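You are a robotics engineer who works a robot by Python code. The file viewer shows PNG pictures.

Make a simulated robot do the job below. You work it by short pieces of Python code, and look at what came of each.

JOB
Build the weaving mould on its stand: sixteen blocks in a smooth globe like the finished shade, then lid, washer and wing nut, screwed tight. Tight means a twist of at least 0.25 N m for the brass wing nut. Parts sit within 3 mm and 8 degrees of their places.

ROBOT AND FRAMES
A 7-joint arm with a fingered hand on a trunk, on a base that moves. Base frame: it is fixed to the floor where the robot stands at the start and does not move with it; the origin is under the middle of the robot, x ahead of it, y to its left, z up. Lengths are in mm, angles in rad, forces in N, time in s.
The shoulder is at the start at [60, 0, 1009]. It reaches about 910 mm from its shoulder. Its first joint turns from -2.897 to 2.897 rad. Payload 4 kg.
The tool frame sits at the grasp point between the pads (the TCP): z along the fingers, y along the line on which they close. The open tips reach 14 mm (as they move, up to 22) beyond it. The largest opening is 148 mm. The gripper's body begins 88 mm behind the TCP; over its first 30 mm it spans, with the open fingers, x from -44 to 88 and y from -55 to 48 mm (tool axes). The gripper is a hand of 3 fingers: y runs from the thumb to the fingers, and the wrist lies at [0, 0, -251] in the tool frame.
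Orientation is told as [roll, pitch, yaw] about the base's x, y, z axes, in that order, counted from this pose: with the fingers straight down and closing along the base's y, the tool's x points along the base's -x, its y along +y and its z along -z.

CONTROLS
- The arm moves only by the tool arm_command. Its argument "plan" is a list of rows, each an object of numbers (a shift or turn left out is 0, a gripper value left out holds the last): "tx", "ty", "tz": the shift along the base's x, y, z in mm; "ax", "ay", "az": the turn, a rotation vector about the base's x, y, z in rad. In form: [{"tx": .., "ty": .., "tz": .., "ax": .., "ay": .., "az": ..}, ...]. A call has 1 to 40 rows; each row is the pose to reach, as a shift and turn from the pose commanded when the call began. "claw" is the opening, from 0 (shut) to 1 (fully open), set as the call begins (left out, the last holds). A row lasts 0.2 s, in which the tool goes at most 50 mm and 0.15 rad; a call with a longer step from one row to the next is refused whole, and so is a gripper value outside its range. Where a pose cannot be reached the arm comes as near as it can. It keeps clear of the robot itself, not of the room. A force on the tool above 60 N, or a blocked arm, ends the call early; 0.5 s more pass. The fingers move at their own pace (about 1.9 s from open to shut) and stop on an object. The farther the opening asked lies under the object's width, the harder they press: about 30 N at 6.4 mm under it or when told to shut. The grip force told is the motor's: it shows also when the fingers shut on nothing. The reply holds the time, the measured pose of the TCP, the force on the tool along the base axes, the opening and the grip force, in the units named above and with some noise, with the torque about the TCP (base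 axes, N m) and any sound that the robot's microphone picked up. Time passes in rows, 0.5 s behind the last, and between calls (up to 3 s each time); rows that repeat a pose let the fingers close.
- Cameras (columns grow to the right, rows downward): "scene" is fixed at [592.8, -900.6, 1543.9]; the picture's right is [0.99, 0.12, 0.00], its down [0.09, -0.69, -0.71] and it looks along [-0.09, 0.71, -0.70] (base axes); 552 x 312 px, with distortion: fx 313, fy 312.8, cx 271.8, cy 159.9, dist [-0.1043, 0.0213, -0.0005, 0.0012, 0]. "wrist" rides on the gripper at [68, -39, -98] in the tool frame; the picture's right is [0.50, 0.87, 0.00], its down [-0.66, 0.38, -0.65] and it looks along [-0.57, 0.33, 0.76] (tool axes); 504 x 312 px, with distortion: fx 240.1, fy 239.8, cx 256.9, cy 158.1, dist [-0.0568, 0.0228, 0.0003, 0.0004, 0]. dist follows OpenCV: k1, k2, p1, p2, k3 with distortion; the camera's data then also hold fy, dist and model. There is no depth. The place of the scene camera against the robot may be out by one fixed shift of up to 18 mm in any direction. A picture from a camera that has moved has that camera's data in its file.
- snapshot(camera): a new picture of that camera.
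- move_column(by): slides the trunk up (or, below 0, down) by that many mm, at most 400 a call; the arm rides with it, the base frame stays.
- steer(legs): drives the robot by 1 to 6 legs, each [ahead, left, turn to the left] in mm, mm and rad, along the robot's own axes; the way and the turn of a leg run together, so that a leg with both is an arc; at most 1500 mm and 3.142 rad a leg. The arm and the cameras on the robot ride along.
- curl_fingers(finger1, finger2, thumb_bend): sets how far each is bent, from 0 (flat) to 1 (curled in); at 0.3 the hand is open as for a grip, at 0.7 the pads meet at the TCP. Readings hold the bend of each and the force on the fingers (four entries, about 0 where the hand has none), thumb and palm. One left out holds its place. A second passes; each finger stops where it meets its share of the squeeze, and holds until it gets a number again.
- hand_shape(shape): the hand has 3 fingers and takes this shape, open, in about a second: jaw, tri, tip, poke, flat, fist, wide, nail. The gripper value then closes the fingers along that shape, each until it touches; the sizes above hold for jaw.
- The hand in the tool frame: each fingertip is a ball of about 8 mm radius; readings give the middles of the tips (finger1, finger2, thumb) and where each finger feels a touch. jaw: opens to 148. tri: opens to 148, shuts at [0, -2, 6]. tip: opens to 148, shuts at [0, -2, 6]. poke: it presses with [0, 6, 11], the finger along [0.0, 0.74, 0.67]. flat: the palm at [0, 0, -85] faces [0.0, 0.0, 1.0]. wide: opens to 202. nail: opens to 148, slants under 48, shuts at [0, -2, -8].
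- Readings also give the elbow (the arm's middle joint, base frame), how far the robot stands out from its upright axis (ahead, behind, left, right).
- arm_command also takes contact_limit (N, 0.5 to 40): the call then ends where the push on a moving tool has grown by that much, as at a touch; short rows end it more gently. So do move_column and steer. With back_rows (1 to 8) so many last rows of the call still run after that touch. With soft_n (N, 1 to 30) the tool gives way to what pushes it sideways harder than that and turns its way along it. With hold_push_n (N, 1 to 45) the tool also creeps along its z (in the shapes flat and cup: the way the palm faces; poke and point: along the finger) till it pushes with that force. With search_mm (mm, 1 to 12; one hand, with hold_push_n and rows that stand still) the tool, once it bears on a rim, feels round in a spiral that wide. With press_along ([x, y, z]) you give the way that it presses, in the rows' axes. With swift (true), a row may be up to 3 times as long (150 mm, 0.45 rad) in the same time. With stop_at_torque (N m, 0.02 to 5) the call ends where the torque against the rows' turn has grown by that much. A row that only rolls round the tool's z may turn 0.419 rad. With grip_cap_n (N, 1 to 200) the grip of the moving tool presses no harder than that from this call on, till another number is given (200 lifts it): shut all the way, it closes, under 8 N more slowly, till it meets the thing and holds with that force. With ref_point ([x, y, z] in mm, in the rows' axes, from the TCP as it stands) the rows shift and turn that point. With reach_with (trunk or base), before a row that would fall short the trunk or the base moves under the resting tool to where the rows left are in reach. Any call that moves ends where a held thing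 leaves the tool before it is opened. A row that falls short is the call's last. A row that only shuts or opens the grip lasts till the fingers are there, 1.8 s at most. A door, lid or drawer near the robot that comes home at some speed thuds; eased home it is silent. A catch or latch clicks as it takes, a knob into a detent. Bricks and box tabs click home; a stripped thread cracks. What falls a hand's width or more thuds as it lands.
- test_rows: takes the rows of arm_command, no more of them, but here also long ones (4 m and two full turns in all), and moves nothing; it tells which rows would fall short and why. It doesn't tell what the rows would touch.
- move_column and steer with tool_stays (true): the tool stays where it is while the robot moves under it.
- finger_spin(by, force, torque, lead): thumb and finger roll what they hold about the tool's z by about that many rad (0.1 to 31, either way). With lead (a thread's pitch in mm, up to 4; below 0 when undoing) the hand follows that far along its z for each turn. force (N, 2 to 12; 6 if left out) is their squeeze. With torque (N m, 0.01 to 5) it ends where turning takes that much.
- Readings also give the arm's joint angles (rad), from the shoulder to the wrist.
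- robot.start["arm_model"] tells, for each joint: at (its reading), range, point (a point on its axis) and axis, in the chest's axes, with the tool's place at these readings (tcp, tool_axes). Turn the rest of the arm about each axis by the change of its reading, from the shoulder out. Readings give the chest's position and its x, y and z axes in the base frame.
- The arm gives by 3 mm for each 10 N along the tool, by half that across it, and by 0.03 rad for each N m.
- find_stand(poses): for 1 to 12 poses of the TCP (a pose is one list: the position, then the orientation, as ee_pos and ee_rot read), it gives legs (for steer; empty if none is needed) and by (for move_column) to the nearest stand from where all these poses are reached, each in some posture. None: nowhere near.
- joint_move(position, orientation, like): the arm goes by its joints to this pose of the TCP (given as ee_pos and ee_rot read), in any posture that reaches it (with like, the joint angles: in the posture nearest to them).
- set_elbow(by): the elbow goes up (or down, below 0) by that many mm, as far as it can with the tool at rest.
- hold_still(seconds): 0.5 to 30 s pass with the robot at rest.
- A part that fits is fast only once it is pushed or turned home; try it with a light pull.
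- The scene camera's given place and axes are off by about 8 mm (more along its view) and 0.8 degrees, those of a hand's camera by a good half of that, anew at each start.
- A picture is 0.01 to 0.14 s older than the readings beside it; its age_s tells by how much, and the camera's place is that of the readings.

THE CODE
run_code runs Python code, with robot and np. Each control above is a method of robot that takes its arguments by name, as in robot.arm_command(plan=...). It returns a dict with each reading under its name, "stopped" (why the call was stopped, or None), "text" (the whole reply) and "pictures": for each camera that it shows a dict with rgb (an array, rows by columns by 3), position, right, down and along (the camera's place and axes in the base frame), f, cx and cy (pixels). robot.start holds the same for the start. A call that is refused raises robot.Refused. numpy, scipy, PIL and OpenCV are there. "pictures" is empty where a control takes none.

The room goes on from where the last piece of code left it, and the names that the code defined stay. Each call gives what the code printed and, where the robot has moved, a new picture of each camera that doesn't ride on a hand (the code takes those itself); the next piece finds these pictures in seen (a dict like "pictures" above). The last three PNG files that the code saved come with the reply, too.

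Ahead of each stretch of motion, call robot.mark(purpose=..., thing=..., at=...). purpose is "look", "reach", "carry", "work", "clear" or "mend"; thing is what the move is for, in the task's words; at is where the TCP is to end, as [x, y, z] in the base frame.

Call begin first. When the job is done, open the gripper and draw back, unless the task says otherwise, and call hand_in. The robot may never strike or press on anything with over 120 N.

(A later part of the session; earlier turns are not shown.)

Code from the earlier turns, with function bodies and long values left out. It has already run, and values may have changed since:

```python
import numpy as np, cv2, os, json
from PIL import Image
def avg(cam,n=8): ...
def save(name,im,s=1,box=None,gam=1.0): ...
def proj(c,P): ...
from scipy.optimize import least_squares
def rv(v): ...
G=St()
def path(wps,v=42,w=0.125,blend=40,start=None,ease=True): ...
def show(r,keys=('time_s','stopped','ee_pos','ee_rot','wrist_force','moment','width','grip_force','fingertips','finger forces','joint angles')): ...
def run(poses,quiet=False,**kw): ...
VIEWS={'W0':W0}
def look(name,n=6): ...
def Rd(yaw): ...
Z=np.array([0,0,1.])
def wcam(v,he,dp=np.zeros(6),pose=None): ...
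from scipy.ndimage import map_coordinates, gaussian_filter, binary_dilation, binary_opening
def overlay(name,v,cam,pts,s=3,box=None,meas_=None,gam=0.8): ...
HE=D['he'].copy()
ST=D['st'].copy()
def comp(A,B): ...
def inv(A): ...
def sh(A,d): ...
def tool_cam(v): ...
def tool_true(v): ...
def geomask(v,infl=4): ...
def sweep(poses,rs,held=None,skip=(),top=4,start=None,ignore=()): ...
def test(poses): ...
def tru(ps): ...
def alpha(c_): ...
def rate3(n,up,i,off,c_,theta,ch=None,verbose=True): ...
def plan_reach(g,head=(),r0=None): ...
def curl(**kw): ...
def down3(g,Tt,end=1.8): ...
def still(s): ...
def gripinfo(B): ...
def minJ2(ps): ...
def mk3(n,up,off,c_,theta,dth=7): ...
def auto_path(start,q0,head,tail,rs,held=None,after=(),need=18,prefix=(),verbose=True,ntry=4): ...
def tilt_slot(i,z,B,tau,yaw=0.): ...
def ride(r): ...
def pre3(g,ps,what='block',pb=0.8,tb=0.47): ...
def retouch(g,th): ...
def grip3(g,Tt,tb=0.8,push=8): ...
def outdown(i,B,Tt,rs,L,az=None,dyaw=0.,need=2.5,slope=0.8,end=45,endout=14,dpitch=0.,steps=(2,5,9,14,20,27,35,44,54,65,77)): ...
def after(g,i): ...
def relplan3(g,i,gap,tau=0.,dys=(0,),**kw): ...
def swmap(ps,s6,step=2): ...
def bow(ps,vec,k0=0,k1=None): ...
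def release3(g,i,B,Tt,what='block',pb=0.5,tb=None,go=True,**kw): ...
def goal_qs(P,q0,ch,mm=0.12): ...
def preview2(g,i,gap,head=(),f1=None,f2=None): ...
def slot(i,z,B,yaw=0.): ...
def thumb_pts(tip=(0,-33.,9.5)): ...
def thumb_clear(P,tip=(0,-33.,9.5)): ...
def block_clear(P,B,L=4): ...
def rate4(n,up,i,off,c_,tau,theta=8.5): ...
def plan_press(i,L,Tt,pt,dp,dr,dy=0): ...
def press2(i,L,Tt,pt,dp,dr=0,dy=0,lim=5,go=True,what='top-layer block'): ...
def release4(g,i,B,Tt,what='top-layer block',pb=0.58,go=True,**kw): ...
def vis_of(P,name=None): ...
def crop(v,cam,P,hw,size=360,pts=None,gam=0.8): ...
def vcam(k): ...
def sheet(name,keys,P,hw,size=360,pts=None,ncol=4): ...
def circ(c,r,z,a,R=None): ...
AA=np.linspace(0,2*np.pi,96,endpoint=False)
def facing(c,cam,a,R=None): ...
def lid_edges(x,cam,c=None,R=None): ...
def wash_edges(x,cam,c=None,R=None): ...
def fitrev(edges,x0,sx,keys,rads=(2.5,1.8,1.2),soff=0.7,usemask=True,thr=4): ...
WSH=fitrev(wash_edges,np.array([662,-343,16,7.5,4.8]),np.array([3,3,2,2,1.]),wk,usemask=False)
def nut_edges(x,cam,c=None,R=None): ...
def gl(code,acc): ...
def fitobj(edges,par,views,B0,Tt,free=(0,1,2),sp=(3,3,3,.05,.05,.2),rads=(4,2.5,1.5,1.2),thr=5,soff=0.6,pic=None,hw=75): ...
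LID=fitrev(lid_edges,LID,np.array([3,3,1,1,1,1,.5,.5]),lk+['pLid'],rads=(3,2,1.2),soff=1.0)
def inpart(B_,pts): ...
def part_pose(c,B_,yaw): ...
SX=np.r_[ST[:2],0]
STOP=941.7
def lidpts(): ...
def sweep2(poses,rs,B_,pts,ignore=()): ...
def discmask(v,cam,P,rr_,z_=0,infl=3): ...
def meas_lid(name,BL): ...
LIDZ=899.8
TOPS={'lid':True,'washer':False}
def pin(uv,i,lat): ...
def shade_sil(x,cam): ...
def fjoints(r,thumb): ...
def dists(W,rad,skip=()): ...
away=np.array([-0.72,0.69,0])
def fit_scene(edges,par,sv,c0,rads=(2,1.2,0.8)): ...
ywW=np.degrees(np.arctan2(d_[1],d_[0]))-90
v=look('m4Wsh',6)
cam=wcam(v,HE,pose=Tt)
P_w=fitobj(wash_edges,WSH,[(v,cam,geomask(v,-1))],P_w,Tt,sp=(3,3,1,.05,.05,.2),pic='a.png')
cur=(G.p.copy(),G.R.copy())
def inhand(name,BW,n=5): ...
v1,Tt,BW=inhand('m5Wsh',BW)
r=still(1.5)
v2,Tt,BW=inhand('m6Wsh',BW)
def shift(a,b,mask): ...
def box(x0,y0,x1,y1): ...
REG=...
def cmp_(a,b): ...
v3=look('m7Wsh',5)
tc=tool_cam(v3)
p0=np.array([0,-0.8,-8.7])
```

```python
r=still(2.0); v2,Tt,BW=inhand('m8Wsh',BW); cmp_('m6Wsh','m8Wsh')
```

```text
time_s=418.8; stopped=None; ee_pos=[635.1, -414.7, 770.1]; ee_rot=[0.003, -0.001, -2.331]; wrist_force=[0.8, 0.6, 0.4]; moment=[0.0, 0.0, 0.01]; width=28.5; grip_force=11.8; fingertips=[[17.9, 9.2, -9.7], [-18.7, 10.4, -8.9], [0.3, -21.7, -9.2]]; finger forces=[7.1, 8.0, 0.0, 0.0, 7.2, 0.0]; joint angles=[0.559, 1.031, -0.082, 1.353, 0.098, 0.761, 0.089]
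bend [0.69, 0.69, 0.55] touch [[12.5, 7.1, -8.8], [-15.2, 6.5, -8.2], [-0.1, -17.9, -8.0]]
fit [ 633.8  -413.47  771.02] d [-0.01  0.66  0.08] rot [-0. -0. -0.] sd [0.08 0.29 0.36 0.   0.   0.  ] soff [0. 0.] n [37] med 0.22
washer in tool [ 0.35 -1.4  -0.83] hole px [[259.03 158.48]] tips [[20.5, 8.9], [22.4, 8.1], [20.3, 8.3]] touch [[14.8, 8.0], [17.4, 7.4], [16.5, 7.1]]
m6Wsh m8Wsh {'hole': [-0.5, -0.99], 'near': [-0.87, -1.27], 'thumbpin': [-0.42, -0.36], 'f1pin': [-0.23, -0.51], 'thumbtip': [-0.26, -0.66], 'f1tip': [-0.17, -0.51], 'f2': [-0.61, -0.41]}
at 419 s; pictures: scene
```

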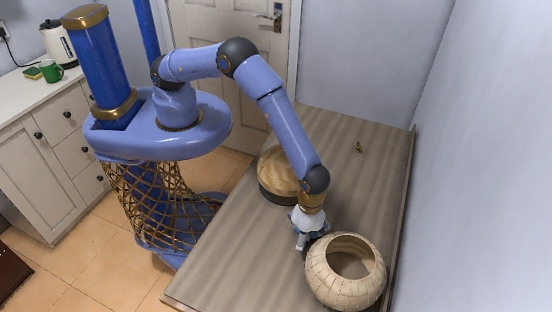

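```python
def stud_edges(x,cam,c,R):
    a=AA[::4]; f_=facing(c,cam,a); q=cam['position']-c; az=np.arctan2(q[1],q[0]); E_=[circ(c,3.3,x[0],a)]; V_=[f_<-0.1]
    for sg in (-1,1):
        s_=np.linspace(x[1],x[0]-1.5,8); P=c+np.c_[np.full(8,3.8*np.cos(az+sg*np.pi/2)),np.full(8,3.8*np.sin(az+sg*np.pi/2)),s_]; E_.append(np.stack([P,P+Z*1e-3],1)); V_.append(np.ones(8,bool))
    return np.concatenate(E_),np.concatenate(V_)
vh=VIEWS['hWsh']; Th=tool_true(vh); camh=wcam(vh,HE,pose=Th)
P_l=fitobj(lid_edges,LID,[(vh,camh,geomask(vh,2))],(SX+Z*LIDZ,np.eye(3)),Th)
P_s=fitobj(stud_edges,[41.8,30],[(vh,camh,None)],P_l,Th,free=(0,1),sp=(1,1,1,1,1,1),rads=(2,1.5,1.2)); LS=P_s[0]-P_l[0]; print('stud - lid',LS)
vd=VIEWS['dLid']
Image.fromarray(np.hstack([crop(vh,camh,P_l[0]+Z*32,12,600),crop(vh,camh,P_l[0]+Z*32,12,600,pts=(lambda E_,V_:E_[V_,0])(*stud_edges([41.8,30],camh,*P_s)))])).save('a.png')
def wash_carry(start,Tt_,BW):
    dv=(Tt_[0]-SX)*[1,1,0]; D0=np.linalg.norm(dv); dv/=D0; off=start[0]-Tt_[0]; R_=Rd(ywW); B0=np.array([0,-0.8,-0.7])
    Pp=lambda d_,z_:(SX+dv*d_+Z*z_-R_@B0+np.array([2.0,0.3,1.0]),R_)
    wps=[(start[0]+Z*45+away*8,start[1]),Pp(150,890),Pp(62,962),Pp(14,960),Pp(0,STOP+7)]
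    return path(wps,v=45,blend=50,start=start)
st0=(G.p-Z*9,G.R); ps=wash_carry(st0,(Tt[0]-Z*9,Tt[1]),BW); print(len(ps),[P[0].round().tolist() for P in ps]); print(sweep(tru(ps),[22]*3,top=4,ignore=('washer',)),sweep2(tru([st0]+ps),[22]*3,BW,np.r_[circ(0,16,0,AA)[:,0],circ(0,5,0,AA[::4])[:,0]],ignore=('washer','table'))[0],test([st0]+ps+[sh(ps[-1],-Z*25)]))
print(np.linalg.norm(np.diff([P[0] for P in [st0]+ps],axis=0),axis=1).round())
```

```text
fit [ 564.41 -207.96  900.02] d [-0.38  0.61  0.22] rot [-0. -0. -0.] sd [0.07 0.05 0.17 0.   0.   0.  ] soff [0. 0.] n [133] med 0.19
fit [ 564.82 -208.04  900.02] d [ 0.41 -0.08  0.  ] rot [0. 0. 0.] sd [0.09 0.08 0.   0.01 0.01 0.01] soff [0. 0.] n [26] med 0.27
stud - lid [ 0.41 -0.08  0.  ]
9 [[634.0, -411.0, 782.0], [628.0, -397.0, 821.0], [622.0, -374.0, 857.0], [614.0, -348.0, 891.0], [604.0, -317.0, 919.0], [593.0, -285.0, 947.0], [581.0, -250.0, 961.0], [571.0, -221.0, 957.0], [567.0, -209.0, 949.0]]
[(16.4, 'stud', 'Th', 8), (21.1, 'shade', 'F2', 0), (22.1, 'table', 'F1', 0), (24.4, 'cone', 'Th', 4)] [(8.8, 'stud', 8), (25.0, 'knob', 8), (33.2, 'cone', 5)] every row is in reach
[21. 42. 44. 43. 43. 43. 40. 31. 15.]
at 419 s; pictures: scene, a.png
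```

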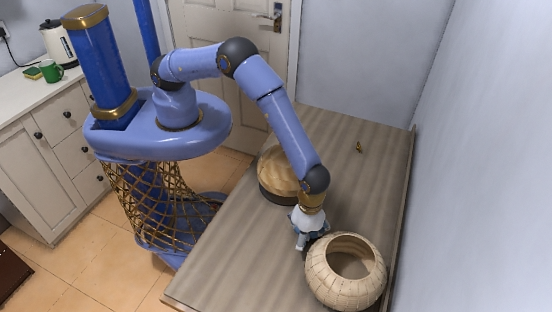

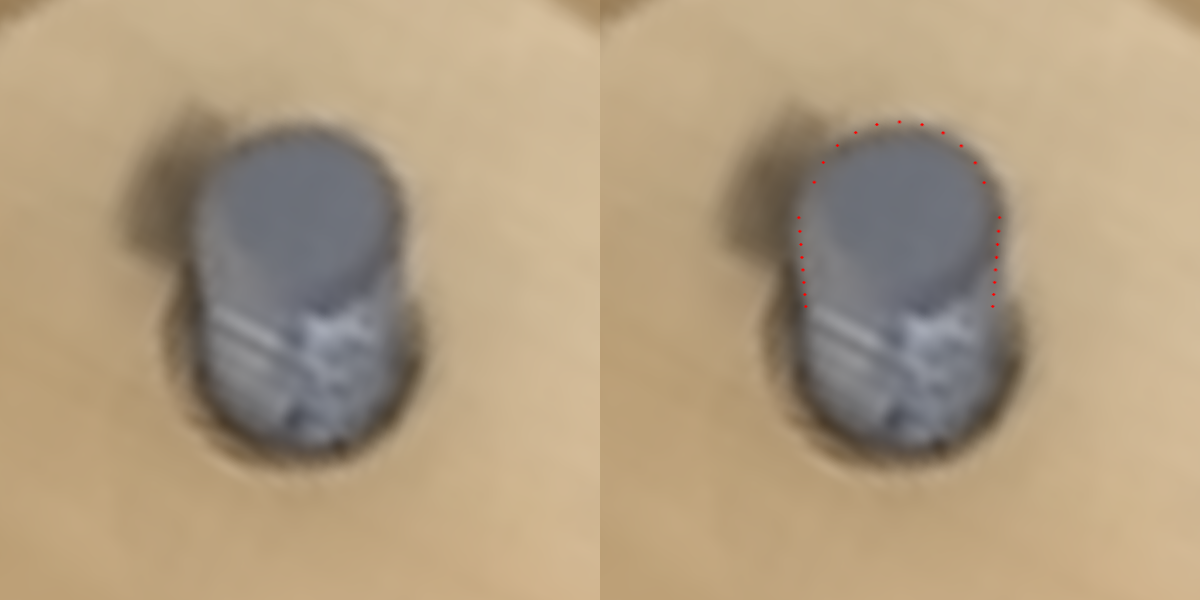

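```python
cur=(G.p.copy(),G.R.copy())
robot.mark(purpose='mend',thing='washer',at=(cur[0]-Z*10).tolist())
r=run([sh(cur,-Z*d_) for d_ in (5,8.5)])
r=run([(G.p,G.R)]*9,hold_push_n=11); print(r['mean force'] if 'mean force' in r else '',r.get('touch'))
v2,Tt,BW=inhand('m9Wsh',BW); cmp_('m4Wsh','m9Wsh')
r=run([(G.p,G.R)]*9,hold_push_n=4.5); print(r.get('touch'))
v2,Tt,BW=inhand('m10Wsh',BW); cmp_('m4Wsh','m10Wsh'); cmp_('m5Wsh','m10Wsh'); save('a.png',v2['rgb'],7,(170,80,350,210))
```

```text
time_s=419.6; stopped=None; ee_pos=[635.0, -415.3, 761.3]; ee_rot=[0.003, -0.001, -2.331]; wrist_force=[0.6, 0.0, 1.0]; moment=[0.02, 0.02, 0.01]; width=28.5; grip_force=12.0; fingertips=[[17.9, 9.2, -9.7], [-18.7, 10.4, -8.9], [0.3, -21.7, -9.2]]; finger forces=[7.1, 8.0, 0.1, 0.0, 7.5, 0.0]; joint angles=[0.559, 1.051, -0.08, 1.342, 0.099, 0.75, 0.089]
time_s=421.5; stopped=None; ee_pos=[635.4, -416.2, 759.0]; ee_rot=[0.003, -0.001, -2.331]; wrist_force=[-2.1, 0.7, 10.3]; moment=[0.07, 0.04, -0.02]; width=30.0; grip_force=12.2; fingertips=[[17.8, 8.4, -9.6], [-18.3, 9.1, -10.5], [-1.4, -22.9, -9.9]]; finger forces=[10.9, 10.7, 0.0, 0.1, 14.1, 0.1]; joint angles=[0.559, 1.058, -0.08, 1.335, 0.099, 0.752, 0.089]
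[-0.86, 0.57, 9.16] [[13.6, 6.7, -8.0], [-15.9, 6.7, -7.8], [0.0, -19.3, -7.0]]
fit [ 634.44 -415.14  761.5 ] d [-0.33 -0.05  0.99] rot [-0. -0.  0.] sd [0.09 0.26 0.29 0.   0.   0.  ] soff [0. 0.] n [34] med 0.14
washer in tool [ 0.08 -1.61 -1.81] hole px [[258.43 159.95]] tips [[20.3, 7.8], [21.2, 8.7], [21.4, 8.0]] touch [[15.9, 6.2], [18.0, 6.0], [17.7, 5.1]]
m4Wsh m9Wsh {'hole': [-1.91, -1.31], 'near': [-1.77, -1.37], 'thumbpin': [-1.86, -0.82], 'f1pin': [-2.27, -2.04], 'thumbtip': [-1.37, -1.05], 'f1tip': [-2.43, -1.97], 'f2': [-1.78, -1.26]}
time_s=423.5; stopped=None; ee_pos=[635.2, -416.3, 759.3]; ee_rot=[0.003, -0.001, -2.331]; wrist_force=[-0.3, 0.4, 5.2]; moment=[0.05, 0.03, 0.01]; width=29.5; grip_force=12.0; fingertips=[[17.8, 8.4, -9.6], [-18.3, 9.1, -10.5], [-1.4, -22.9, -9.9]]; finger forces=[9.4, 8.8, 0.0, 0.1, 11.6, 0.1]; joint angles=[0.559, 1.056, -0.08, 1.337, 0.099, 0.752, 0.089]
[[14.1, 6.0, -8.1], [-13.6, 6.4, -9.5], [0.4, -17.2, -8.2]]
fit [ 634.33 -414.99  761.76] d [ 0.11  0.24 -0.04] rot [-0. -0.  0.] sd [0.08 0.25 0.29 0.   0.   0.  ] soff [0. 0.] n [35] med 0.13
washer in tool [ 0.34 -1.69 -1.77] hole px [[258.53 159.51]] tips [[20.2, 7.8], [21.5, 8.8], [21.3, 8.0]] touch [[15.8, 6.3], [16.1, 7.8], [15.5, 6.4]]
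m4Wsh m10Wsh {'hole': [-1.65, -1.84], 'near': [-1.58, -1.8], 'thumbpin': [-1.71, -0.77], 'f1pin': [-2.26, -2.2], 'thumbtip': [-1.15, -1.24], 'f1tip': [-2.36, -2.45], 'f2': [-1.61, -1.55]}
m5Wsh m10Wsh {'hole': [-1.16, -0.39], 'near': [-1.22, -0.49], 'thumbpin': [-1.75, -0.79], 'f1pin': [-1.17, -1.91], 'thumbtip': [-1.38, -0.56], 'f1tip': [-0.69, -1.46], 'f2': [-1.68, -0.36]}
at 424 s; pictures: scene, a.png
```

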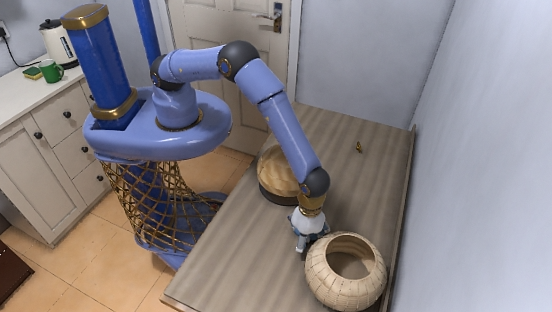

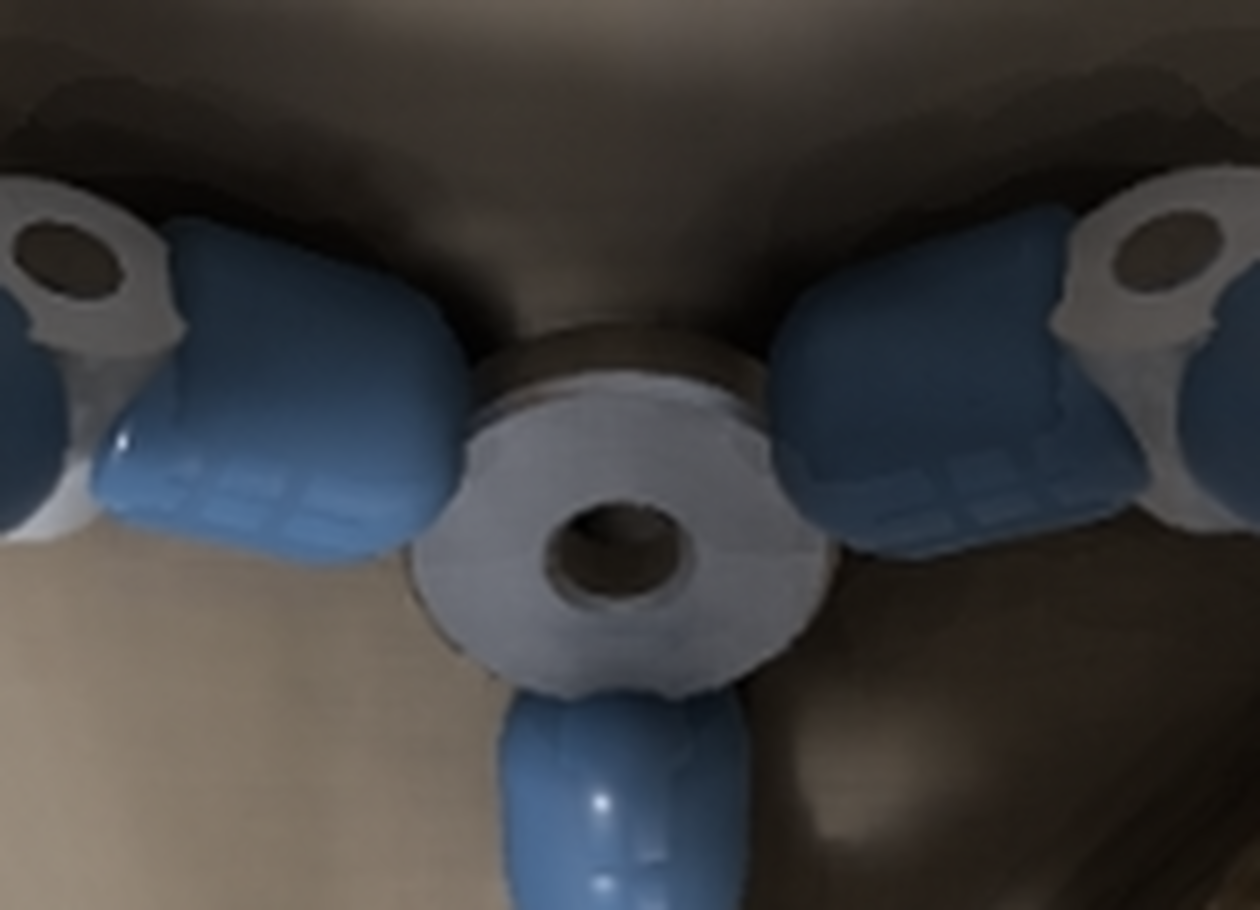

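```python
G.p=Tt[0]-Z*1.5; G.off=np.zeros(3); st0=(G.p.copy(),G.R.copy()); dv=(Tt[0]-SX)*[1,1,0]; dv/=np.linalg.norm(dv); R_=G.R.copy()
Pp=lambda d_,z_:(SX+dv*d_+Z*z_-R_@np.array([0.2,-1.4,-0.9])+np.array([0.5,0,1.0]),R_)
ps=[sh(st0,Z*7)]+path([(st0[0]+Z*48+away*8,R_),Pp(150,890),Pp(62,962),Pp(14,960),Pp(0,STOP+6.5)],v=45,blend=50,start=sh(st0,Z*7))
cl=sweep(ps,[22]*3,top=3,ignore=('washer','table')); t_=test(ps+[sh(ps[-1],-Z*25)]); print(len(ps),cl,t_); assert cl[0][0]>10 and 'every row' in t_
robot.mark(purpose='carry',thing='washer',at=[float(ST[0]),float(ST[1]),926.])
r=run(ps); print(r['bend'],r.get('touch'))
v=look('h2Wsh',5); Tt=tool_true(v); cam=wcam(v,HE,pose=Tt)
save('c.png',v['rgb'],7,(170,60,350,200))
P_w=fitobj(wash_edges,WSH,[(v,cam,geomask(v,-1))],comp(Tt,(np.array([0.2,-1.4,-0.7]),BW[1])),Tt,sp=(2,2,.5,.03,.03,.2),rads=(2.5,1.5,1.2)); BW=comp(inv(Tt),P_w); print('washer in tool',BW[0].round(2)); cmp_('m5Wsh','h2Wsh')
mk=geomask(v,2)|discmask(v,cam,P_w,16,0,1)|discmask(v,cam,P_w,16,8,1)
P_l=fitobj(lid_edges,LID,[(v,cam,mk)],(SX+Z*LIDZ,np.eye(3)),Tt,pic='a.png'); print('washer - stud',(P_w[0]-P_l[0]-LS).round(2),' lid - axis',(P_l[0]-SX).round(2))
```

```text
10 [(13.9, 'shade', 'F2', 0), (15.5, 'stud', 'Th', 9), (23.0, 'cone', 'Th', 5)] every row is in reach
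time_s=426.0; stopped=None; ee_pos=[565.7, -209.1, 948.4]; ee_rot=[-0.001, 0.002, -2.332]; wrist_force=[0.8, -0.3, -1.0]; moment=[0.0, 0.0, 0.0]; width=28.2; grip_force=12.3; fingertips=[[17.9, 8.1, -10.3], [-19.1, 8.1, -9.9], [-0.3, -21.5, -8.4]]; finger forces=[8.2, 7.8, 0.0, 0.1, 7.8, 0.0]; joint angles=[0.202, 0.332, -0.091, 1.997, 0.042, 0.815, 0.443]
[0.7, 0.7, 0.55] [[13.3, 6.7, -4.5], [-14.2, 5.1, -5.6], [0.1, -16.4, -1.4]]
fit [ 565.25 -209.18  949.34] d [ 0.35 -0.95 -0.21] rot [0. 0. 0.] sd [0.15 0.32 0.35 0.   0.   0.  ] soff [0. 0.] n [27] med 0.25
washer in tool [-0.25 -0.49 -0.49]
m5Wsh h2Wsh {'hole': [-1.93, -3.65], 'near': [-5.1, -5.01], 'thumbpin': [-0.36, -0.32], 'f1pin': [-1.62, -1.51], 'thumbtip': [-4.66, -2.13], 'f1tip': [7.41, -3.19], 'f2': [-3.91, -0.03]}
fit [ 565.   -208.3   899.93] d [0.21 0.27 0.13] rot [ 0. -0. -0.] sd [0.08 0.08 0.25 0.   0.   0.  ] soff [0. 0.] n [81] med 0.15
washer - stud [-0.16 -0.81 49.41]  lid - axis [  0.21   0.27 899.93]
at 426 s; pictures: scene, c.png, a.png
```

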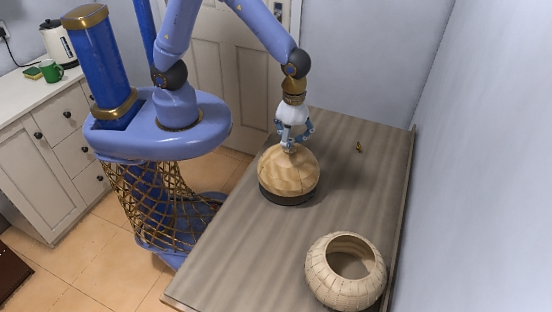

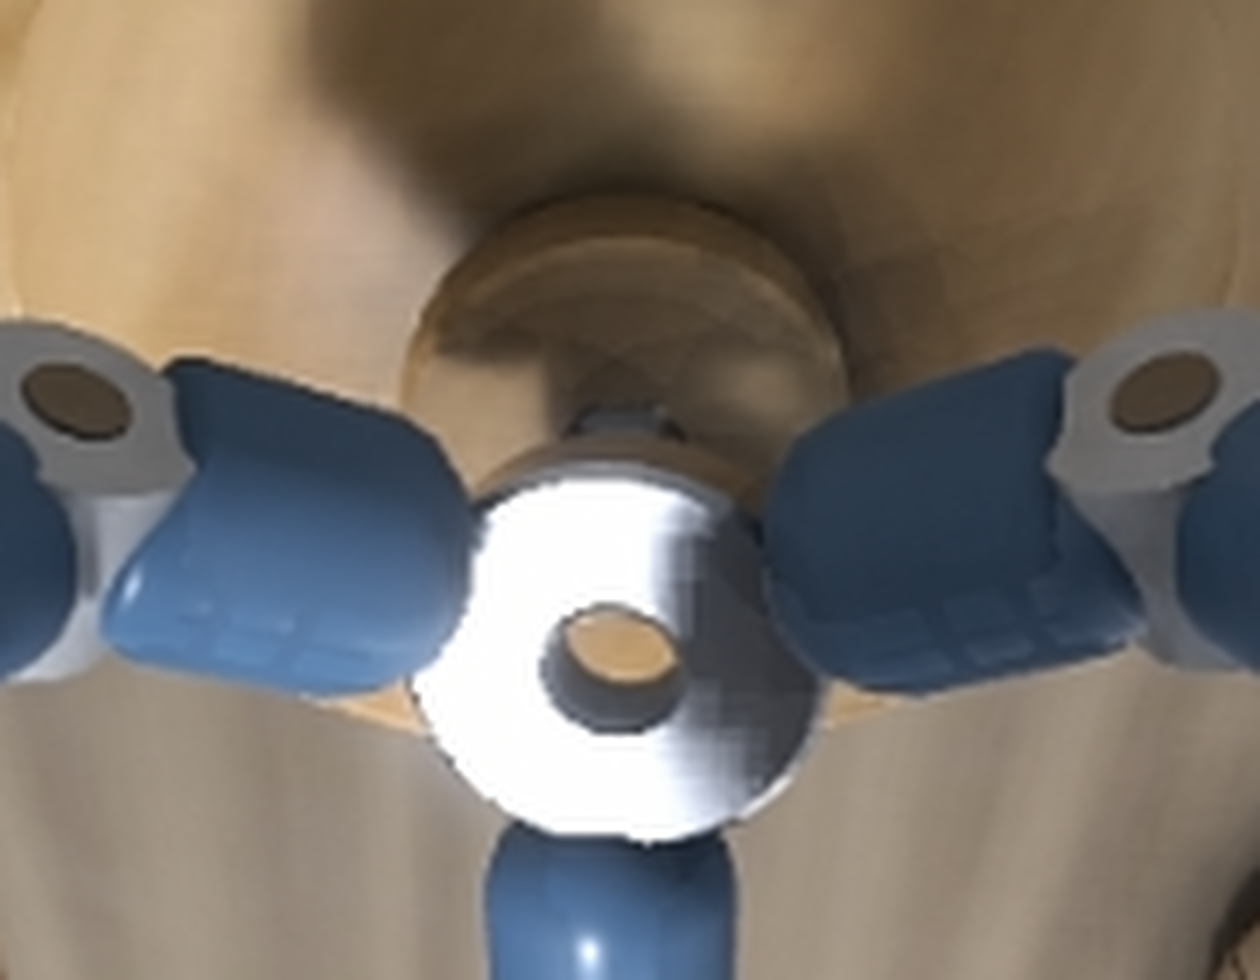

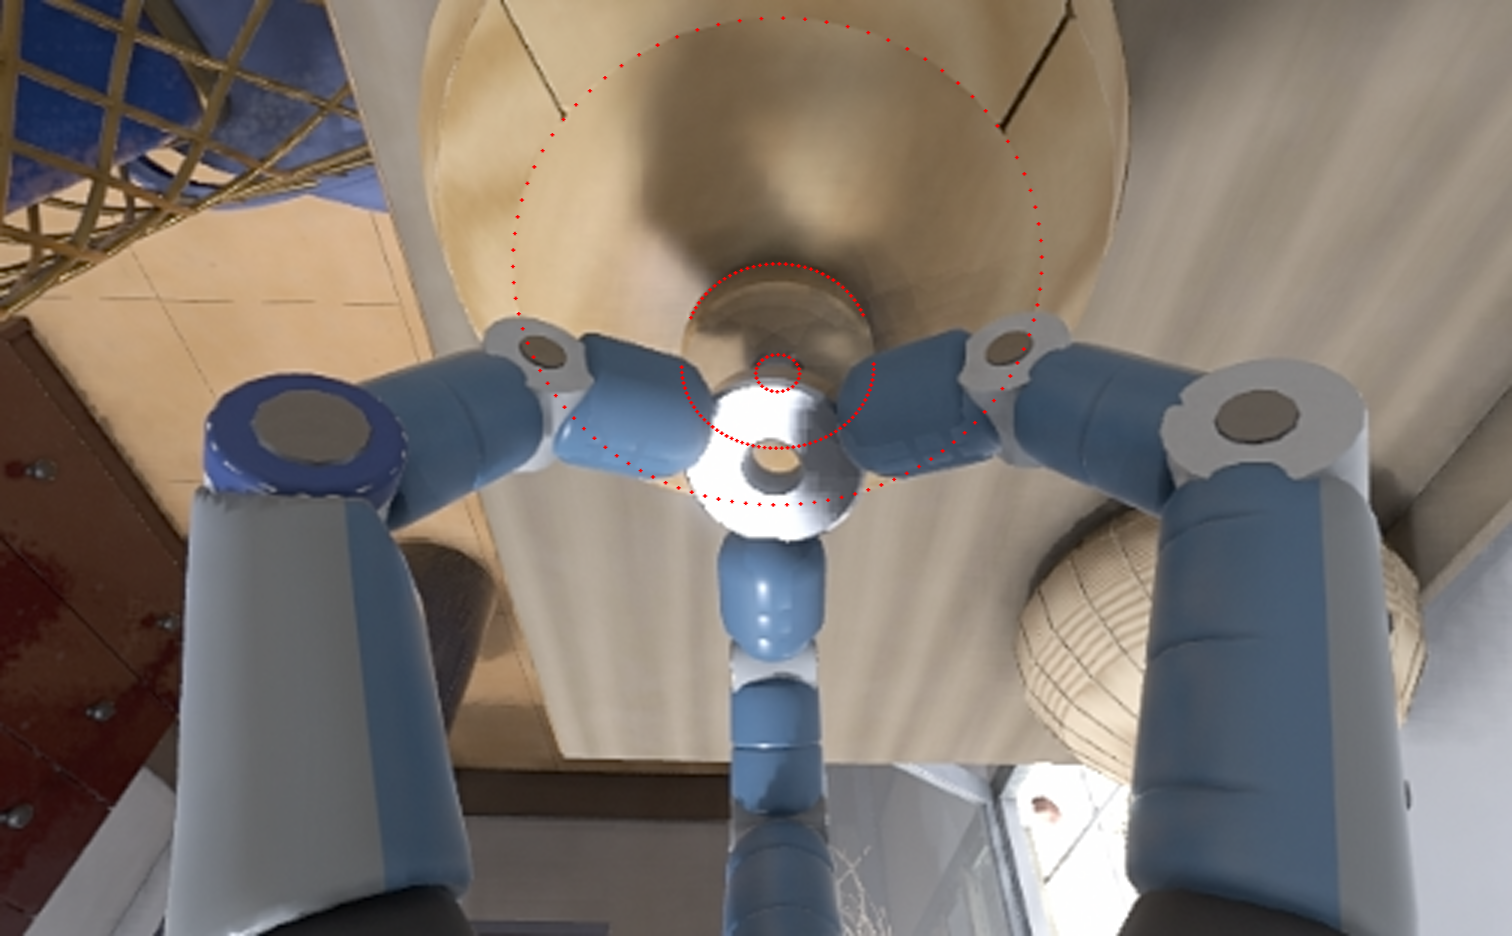

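```python
def wash_edges2(x,cam,c,R):
    r_,h_,rh=x[2:5]; a=AA[::2]; f_=facing(c,cam,a,R); a2=AA[::4]; f2=facing(c,cam,a2,R)
    E_=[circ(c,r_-0.3,h_-0.3,a,R),circ(c,r_-0.2,0.3,a,R),circ(c,4.75,h_-0.3,a2,R),circ(c,4.7,0.4,a2,R),circ(c,5.5,h_,a2,R)]
    return np.concatenate(E_),np.concatenate([f_<0,f_>0.1,f2>0.2,f2<-0.45,f2<-0.1])
# check the model on a picture in which the washer was level
vv=VIEWS['m6Wsh']; Tv=tool_true(vv); cv_=wcam(vv,HE,pose=Tv); Pv=fitobj(wash_edges2,WSH,[(vv,cv_,geomask(vv,-2))],(comp(Tv,(np.array([-0.1,-0.9,-0.7]),np.eye(3)))[0],np.eye(3)),Tv,free=(0,1,2,3,4),sp=(2,2,2,.15,.15,1),rads=(2,1.5,1.2)); print('level ref in tool',comp(inv(Tv),Pv)[0].round(2),comp(inv(Tv),Pv)[1][:,2].round(3))
outs=[]
for tx in (0,0.1,0.2):
  for z0 in (1,3.5):
    Bi=(np.array([-0.3,-0.5,z0]),rv(np.array([-tx,0,0]))@Tt[1].T); Pi=fitobj(wash_edges2,WSH,[(v,cam,geomask(v,-2))],comp(Tt,Bi),Tt,free=(0,1,2,3,4),sp=(2,2,2,.15,.15,1),rads=(3,2,1.5,1.2)); Bi=comp(inv(Tt),Pi); print('   in tool',Bi[0].round(2),Bi[1][:,2].round(3)); outs.append(Pi)
def ov(vv,cv_,P,name): Ed,Vd=wash_edges2(WSH,cv_,*P); overlay(name,vv,cv_,Ed[Vd,0],12,(215,110,305,195),gam=1.0)
ov(vv,cv_,Pv,'a.png'); ov(v,cam,outs[3],'b.png'); save('c.png',v['rgb'],12,(215,110,305,195),gam=0.8)
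```

```text
fit [ 633.67 -414.59  770.6 ] d [-0.18 -0.45 -0.4 ] rot [-1.32  0.29  0.  ] sd [0.11 0.34 0.37 0.61 0.79 0.01] soff [0. 0.] n [62] med 0.15
level ref in tool [-0.55 -0.72 -0.3 ] [ 0.02 -0.01 -1.  ]
fit [ 564.63 -209.38  948.03] d [-0.58 -0.17  0.19] rot [-17.7   -4.49  -0.  ] sd [0.11 0.32 0.35 0.78 0.93 0.01] soff [0. 0.] n [59] med 0.16
   in tool [-0.82 -0.8   0.81] [ 0.17 -0.27 -0.95]
fit [ 564.61 -209.51  947.9 ] d [-0.61 -0.3   2.55] rot [-17.83  -4.45  -0.  ] sd [0.11 0.32 0.35 0.78 0.93 0.01] soff [0. 0.] n [59] med 0.15
   in tool [-0.93 -0.73  0.95] [ 0.17 -0.27 -0.95]
fit [ 564.64 -209.39  948.03] d [-0.57 -0.18  0.19] rot [-13.83  -0.4   -0.  ] sd [0.11 0.32 0.35 0.77 0.93 0.01] soff [0. 0.] n [59] med 0.14
   in tool [-0.82 -0.79  0.81] [ 0.17 -0.27 -0.95]
fit [ 564.62 -209.51  947.9 ] d [-0.6  -0.3   2.56] rot [-13.94  -0.34  -0.  ] sd [0.11 0.31 0.35 0.77 0.93 0.01] soff [0. 0.] n [59] med 0.13
   in tool [-0.93 -0.73  0.94] [ 0.17 -0.27 -0.95]
fit [ 564.64 -209.37  948.04] d [-0.57 -0.16  0.2 ] rot [-9.85  3.84 -0.  ] sd [0.11 0.31 0.34 0.79 0.94 0.01] soff [0. 0.] n [58] med 0.14
   in tool [-0.81 -0.81  0.8 ] [ 0.17 -0.27 -0.95]
fit [ 564.63 -209.51  947.91] d [-0.59 -0.3   2.56] rot [-10.08   3.77  -0.  ] sd [0.11 0.31 0.34 0.77 0.92 0.01] soff [0. 0.] n [59] med 0.13
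   in tool [-0.92 -0.72  0.93] [ 0.17 -0.27 -0.95]
at 426 s; pictures: a.png, b.png, c.png
```

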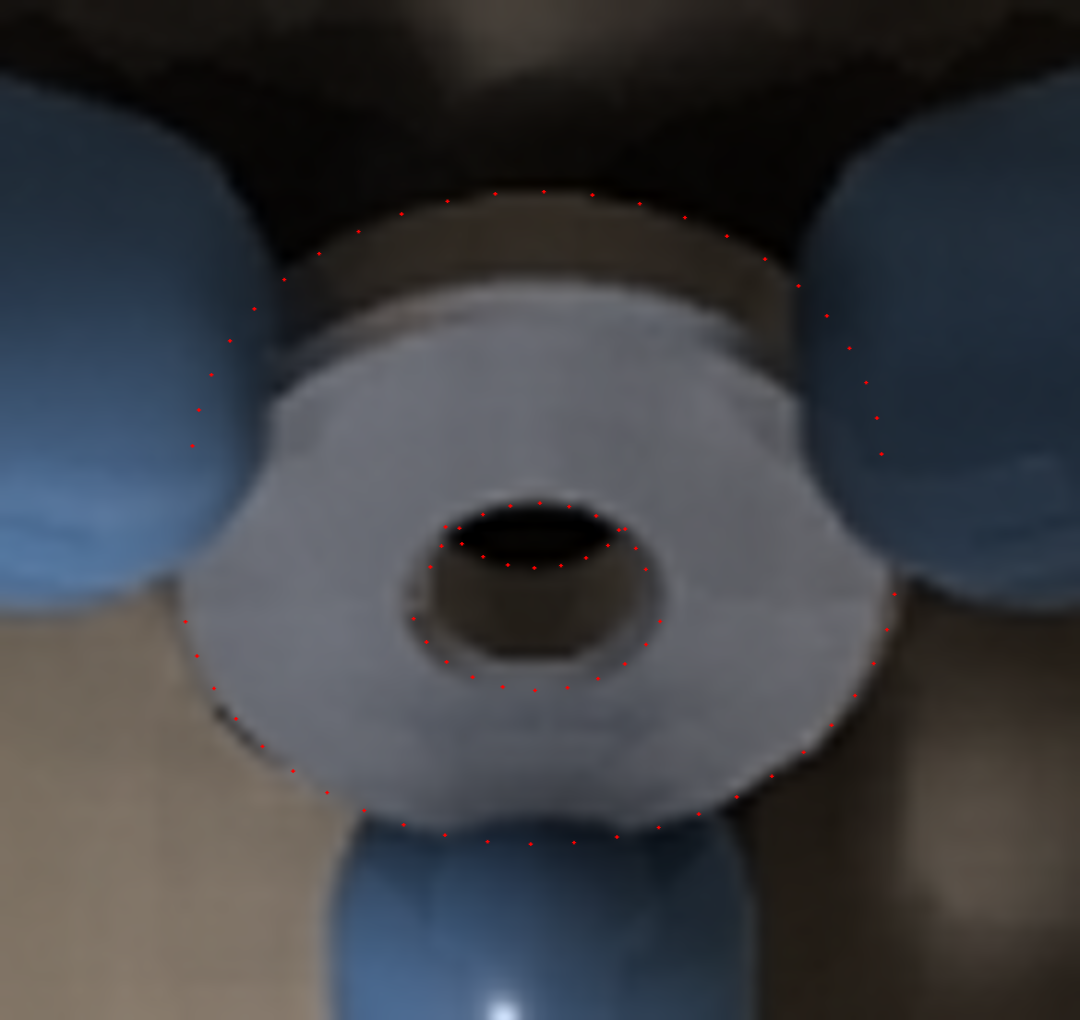

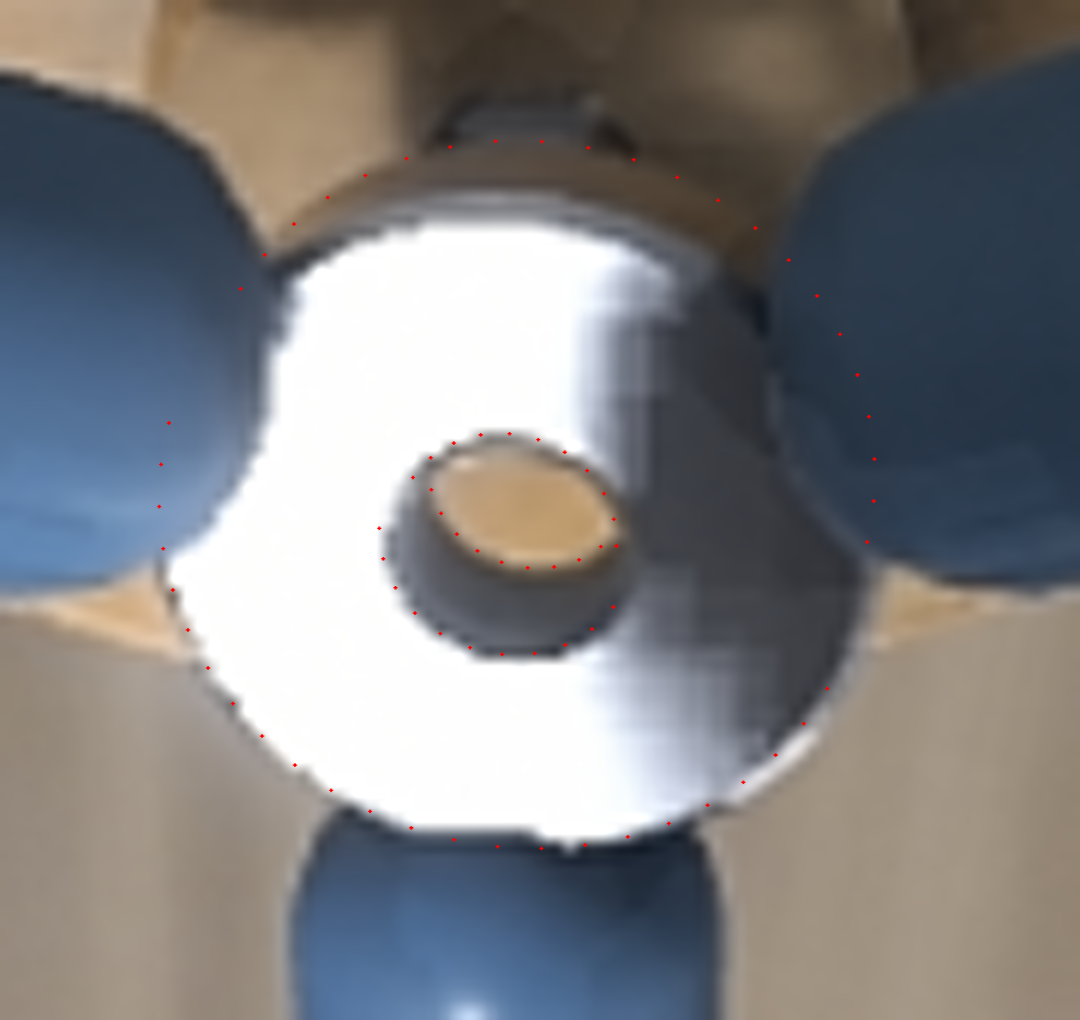

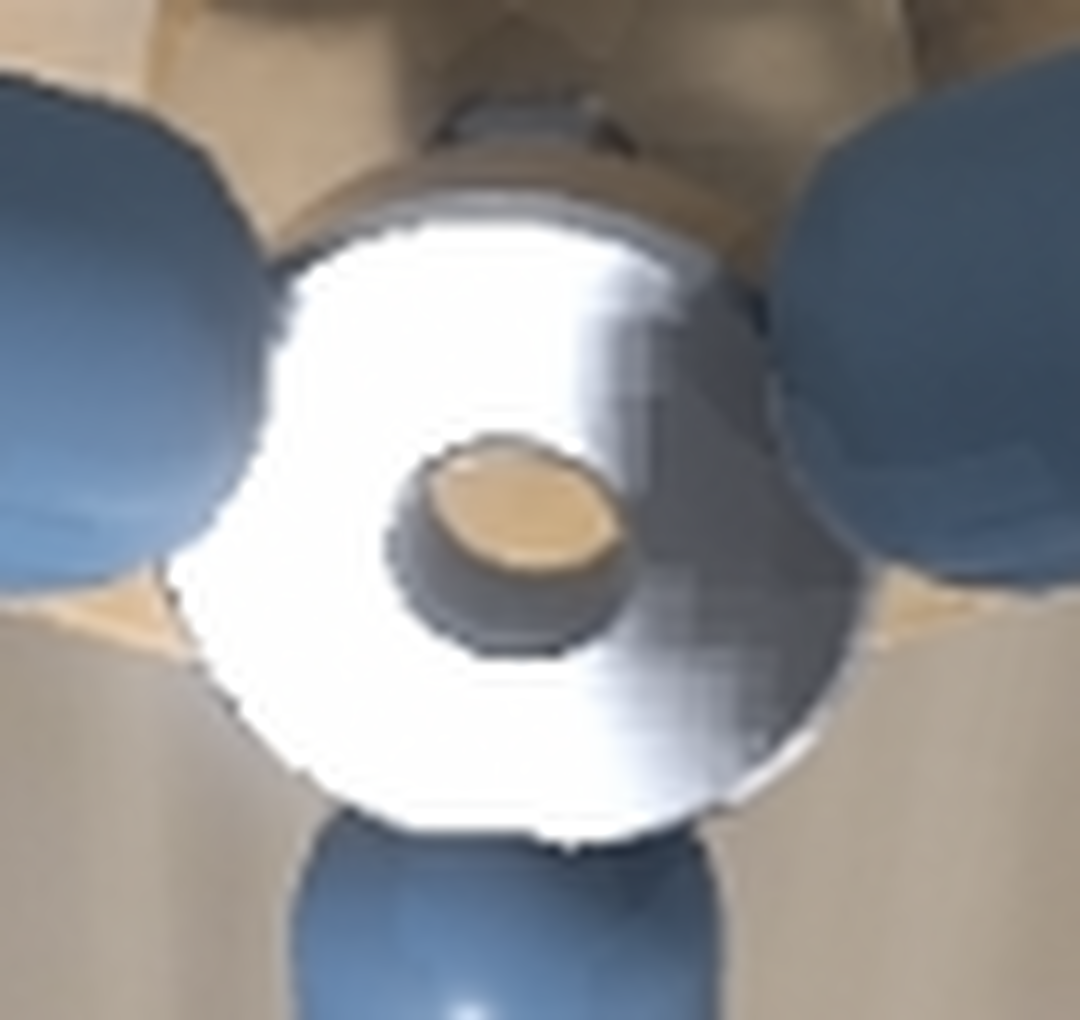

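```python
Pw_=(0.5*(outs[2][0]+outs[3][0]),outs[3][1]); stud=P_l[0]+LS; ax_=Pw_[1][:,2]; rot=np.cross(ax_,Z); rot/=np.linalg.norm(rot); low=ax_*[1,1,0]/np.linalg.norm(ax_[:2])
corr=(stud-Pw_[0])*[1,1,0]-low*0.15; print(corr,np.degrees(np.arccos(ax_[2])))
off=G.p-Tt[0]; c_=Pw_[0]+off
def Pr(dz,deg): Q=rv(rot*np.radians(deg)); return (c_+corr-Z*dz+Q@(G.p-c_),Q@G.R)
ps=[Pr(4,0),Pr(9,2.5),Pr(13.5,6.5),Pr(16,9)]; print(test(ps))
r=run(ps,contact_limit=6); print(r['bend'],r.get('touch'))
v=look('dWsh',5); Tt=tool_true(v); cam=wcam(v,HE,pose=Tt); save('c.png',v['rgb'],7,(170,60,350,200))
SV2=avg('scene',10); save('b.png',SV2['rgb'],14,(260,120,325,180))
```

```text
[ 0.82  0.93 -0.  ] 18.43566914153767
every row is in reach
time_s=427.2; stopped=None; ee_pos=[566.4, -208.8, 931.5]; ee_rot=[-0.135, 0.091, -2.334]; wrist_force=[-1.7, -0.9, 0.2]; moment=[0.0, -0.03, 0.01]; width=28.1; grip_force=11.8; fingertips=[[18.4, 9.0, -9.7], [-17.9, 9.4, -9.8], [-0.3, -21.5, -8.4]]; finger forces=[8.3, 8.2, 0.0, 0.1, 7.5, 0.1]; joint angles=[0.326, 0.417, -0.042, 1.934, 0.195, 0.89, 0.264]
[0.7, 0.69, 0.55] [[12.7, 7.7, -4.7], [-14.0, 5.9, -6.4], [-0.3, -16.6, -2.3]]
at 427 s; pictures: scene, c.png, b.png
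```

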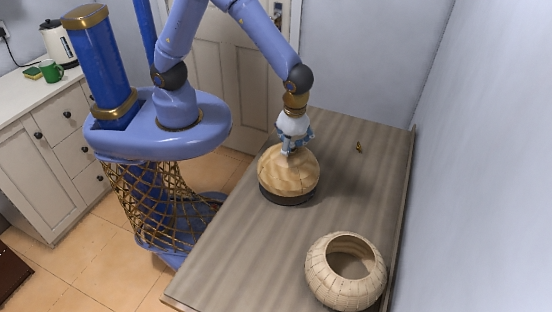

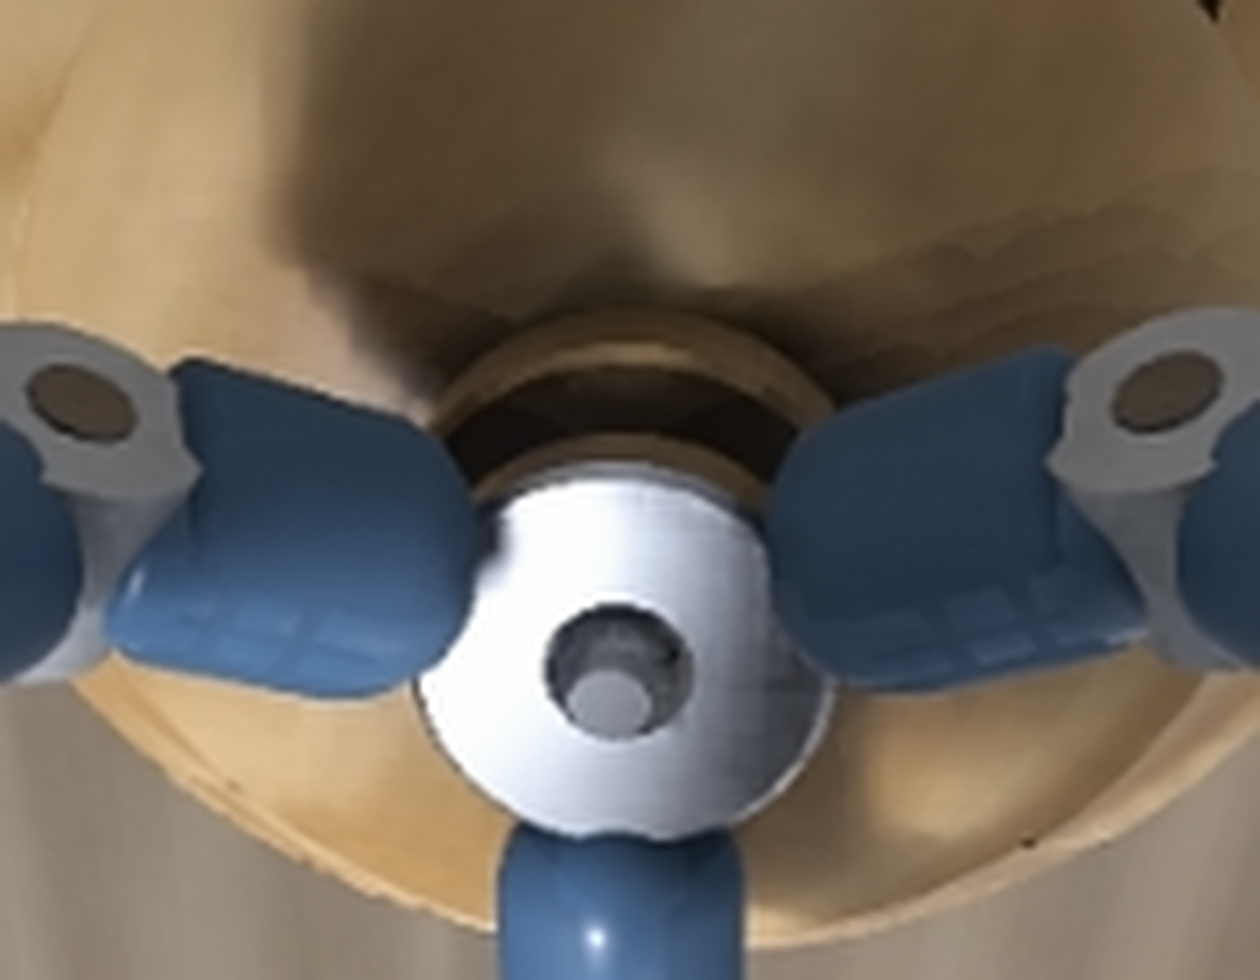

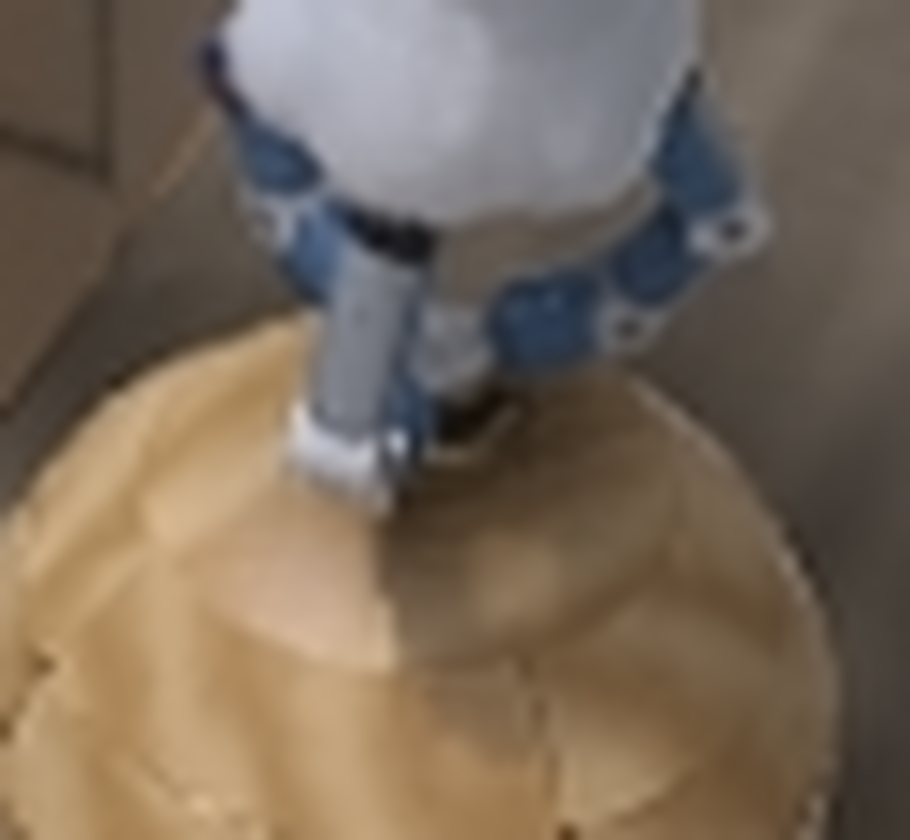

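```python
cur=(G.p.copy(),G.R.copy()); G.off=G.p-Tt[0]
robot.mark(purpose='clear',thing='washer',at=(cur[0]+Z*48).tolist())
r=run([cur],claw=44/148); print(r['bend'],r.get('touch'),[l for l in r['text'].split('\n') if 'heard' in l])
v=look('oWsh',3); save('c.png',v['rgb'],7,(170,60,350,200))
if max(r['finger forces'])<2:
    up=(cur[0]+Z*50+np.array([14,12,0]),Rd(-122)); ps=path([(cur[0]+Z*24,cur[1]),up],blend=20); print(len(ps),sweep(tru(ps),[30]*3,top=2))
    r=run(ps); r=robot.hand_shape(shape='jaw'); G.r=r; G.nail=False; show(r)
    v=look('rWsh',8); Tt=tool_true(v); cam=wcam(v,HE,pose=Tt); G.off=G.p-Tt[0]; TOPS['washer']=True
    P_w=fitobj(wash_edges,WSH,[(v,cam,geomask(v,0))],(SX+Z*(LIDZ+25.4),np.eye(3)),Tt,free=(0,1,2,3,4),sp=(1,1,2,.05,.05,.2))
    P_l=fitobj(lid_edges,LID,[(v,cam,geomask(v,2)|discmask(v,cam,P_w,16,0,0.5)|discmask(v,cam,P_w,16,8,0.5))],(SX+Z*LIDZ,np.eye(3)),Tt,pic='a.png'); print('washer - lid',P_w[0]-P_l[0])
    SV2=avg('scene',10); save('b.png',SV2['rgb'],14,(260,120,325,180))
```

```text
time_s=428.4; stopped=None; ee_pos=[566.7, -208.8, 931.5]; ee_rot=[-0.132, 0.089, -2.336]; wrist_force=[0.2, -0.6, -0.8]; moment=[0.01, 0.0, 0.0]; width=46.2; grip_force=0.1; fingertips=[[25.5, 13.9, -8.1], [-25.8, 13.6, -7.9], [0.2, -30.1, -7.7]]; finger forces=[0.1, 0.0, 0.0, 0.0, 0.1, 0.0]; joint angles=[0.326, 0.417, -0.042, 1.934, 0.195, 0.89, 0.264]
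[0.63, 0.63, 0.5] None []
5 [(20.9, 'knob', 'F2', 0), (21.5, 'stud', 'F2', 0)]
time_s=429.7; stopped=None; ee_pos=[580.9, -194.9, 982.0]; ee_rot=[0.002, 0.001, -2.13]; wrist_force=[0.6, 0.2, -0.1]; moment=[0.0, -0.02, 0.01]; width=42.8; grip_force=0.1; fingertips=[[26.0, 15.1, -7.8], [-25.8, 13.6, -7.9], [0.2, -30.1, -7.7]]; finger forces=[0.1, 0.0, 0.0, 0.0, 0.0, 0.0]; joint angles=[0.208, 0.3, -0.037, 1.916, 0.014, 0.923, 0.309]
time_s=430.6; stopped=None; ee_pos=[580.9, -195.1, 982.4]; ee_rot=[0.001, -0.001, -2.133]; wrist_force=[-0.3, -0.4, -0.3]; moment=[-0.02, 0.0, -0.01]; width=140.1; grip_force=0.1; fingertips=[[70.3, 41.5, 6.8], [-68.6, 40.0, 5.9], [0.1, -80.7, 5.5]]; finger forces=[0.0, 0.1, 0.0, 0.1, 0.0, 0.1]; joint angles=[0.208, 0.3, -0.038, 1.916, 0.014, 0.925, 0.311]
fit [ 565.22 -207.9   925.09] d [ 0.43  0.67 -0.11] rot [-0.77  1.19 -0.  ] sd [0.17 0.43 0.65 0.93 1.18 0.  ] soff [0. 0.] n [55] med 0.12
fit [ 565.31 -208.66  898.67] d [ 0.52 -0.09 -1.13] rot [-0. -0. -0.] sd [0.06 0.09 0.19 0.   0.   0.  ] soff [0. 0.] n [132] med 0.16
washer - lid [-0.09  0.76 26.43]
at 431 s; pictures: scene, c.png, a.png, b.png
```

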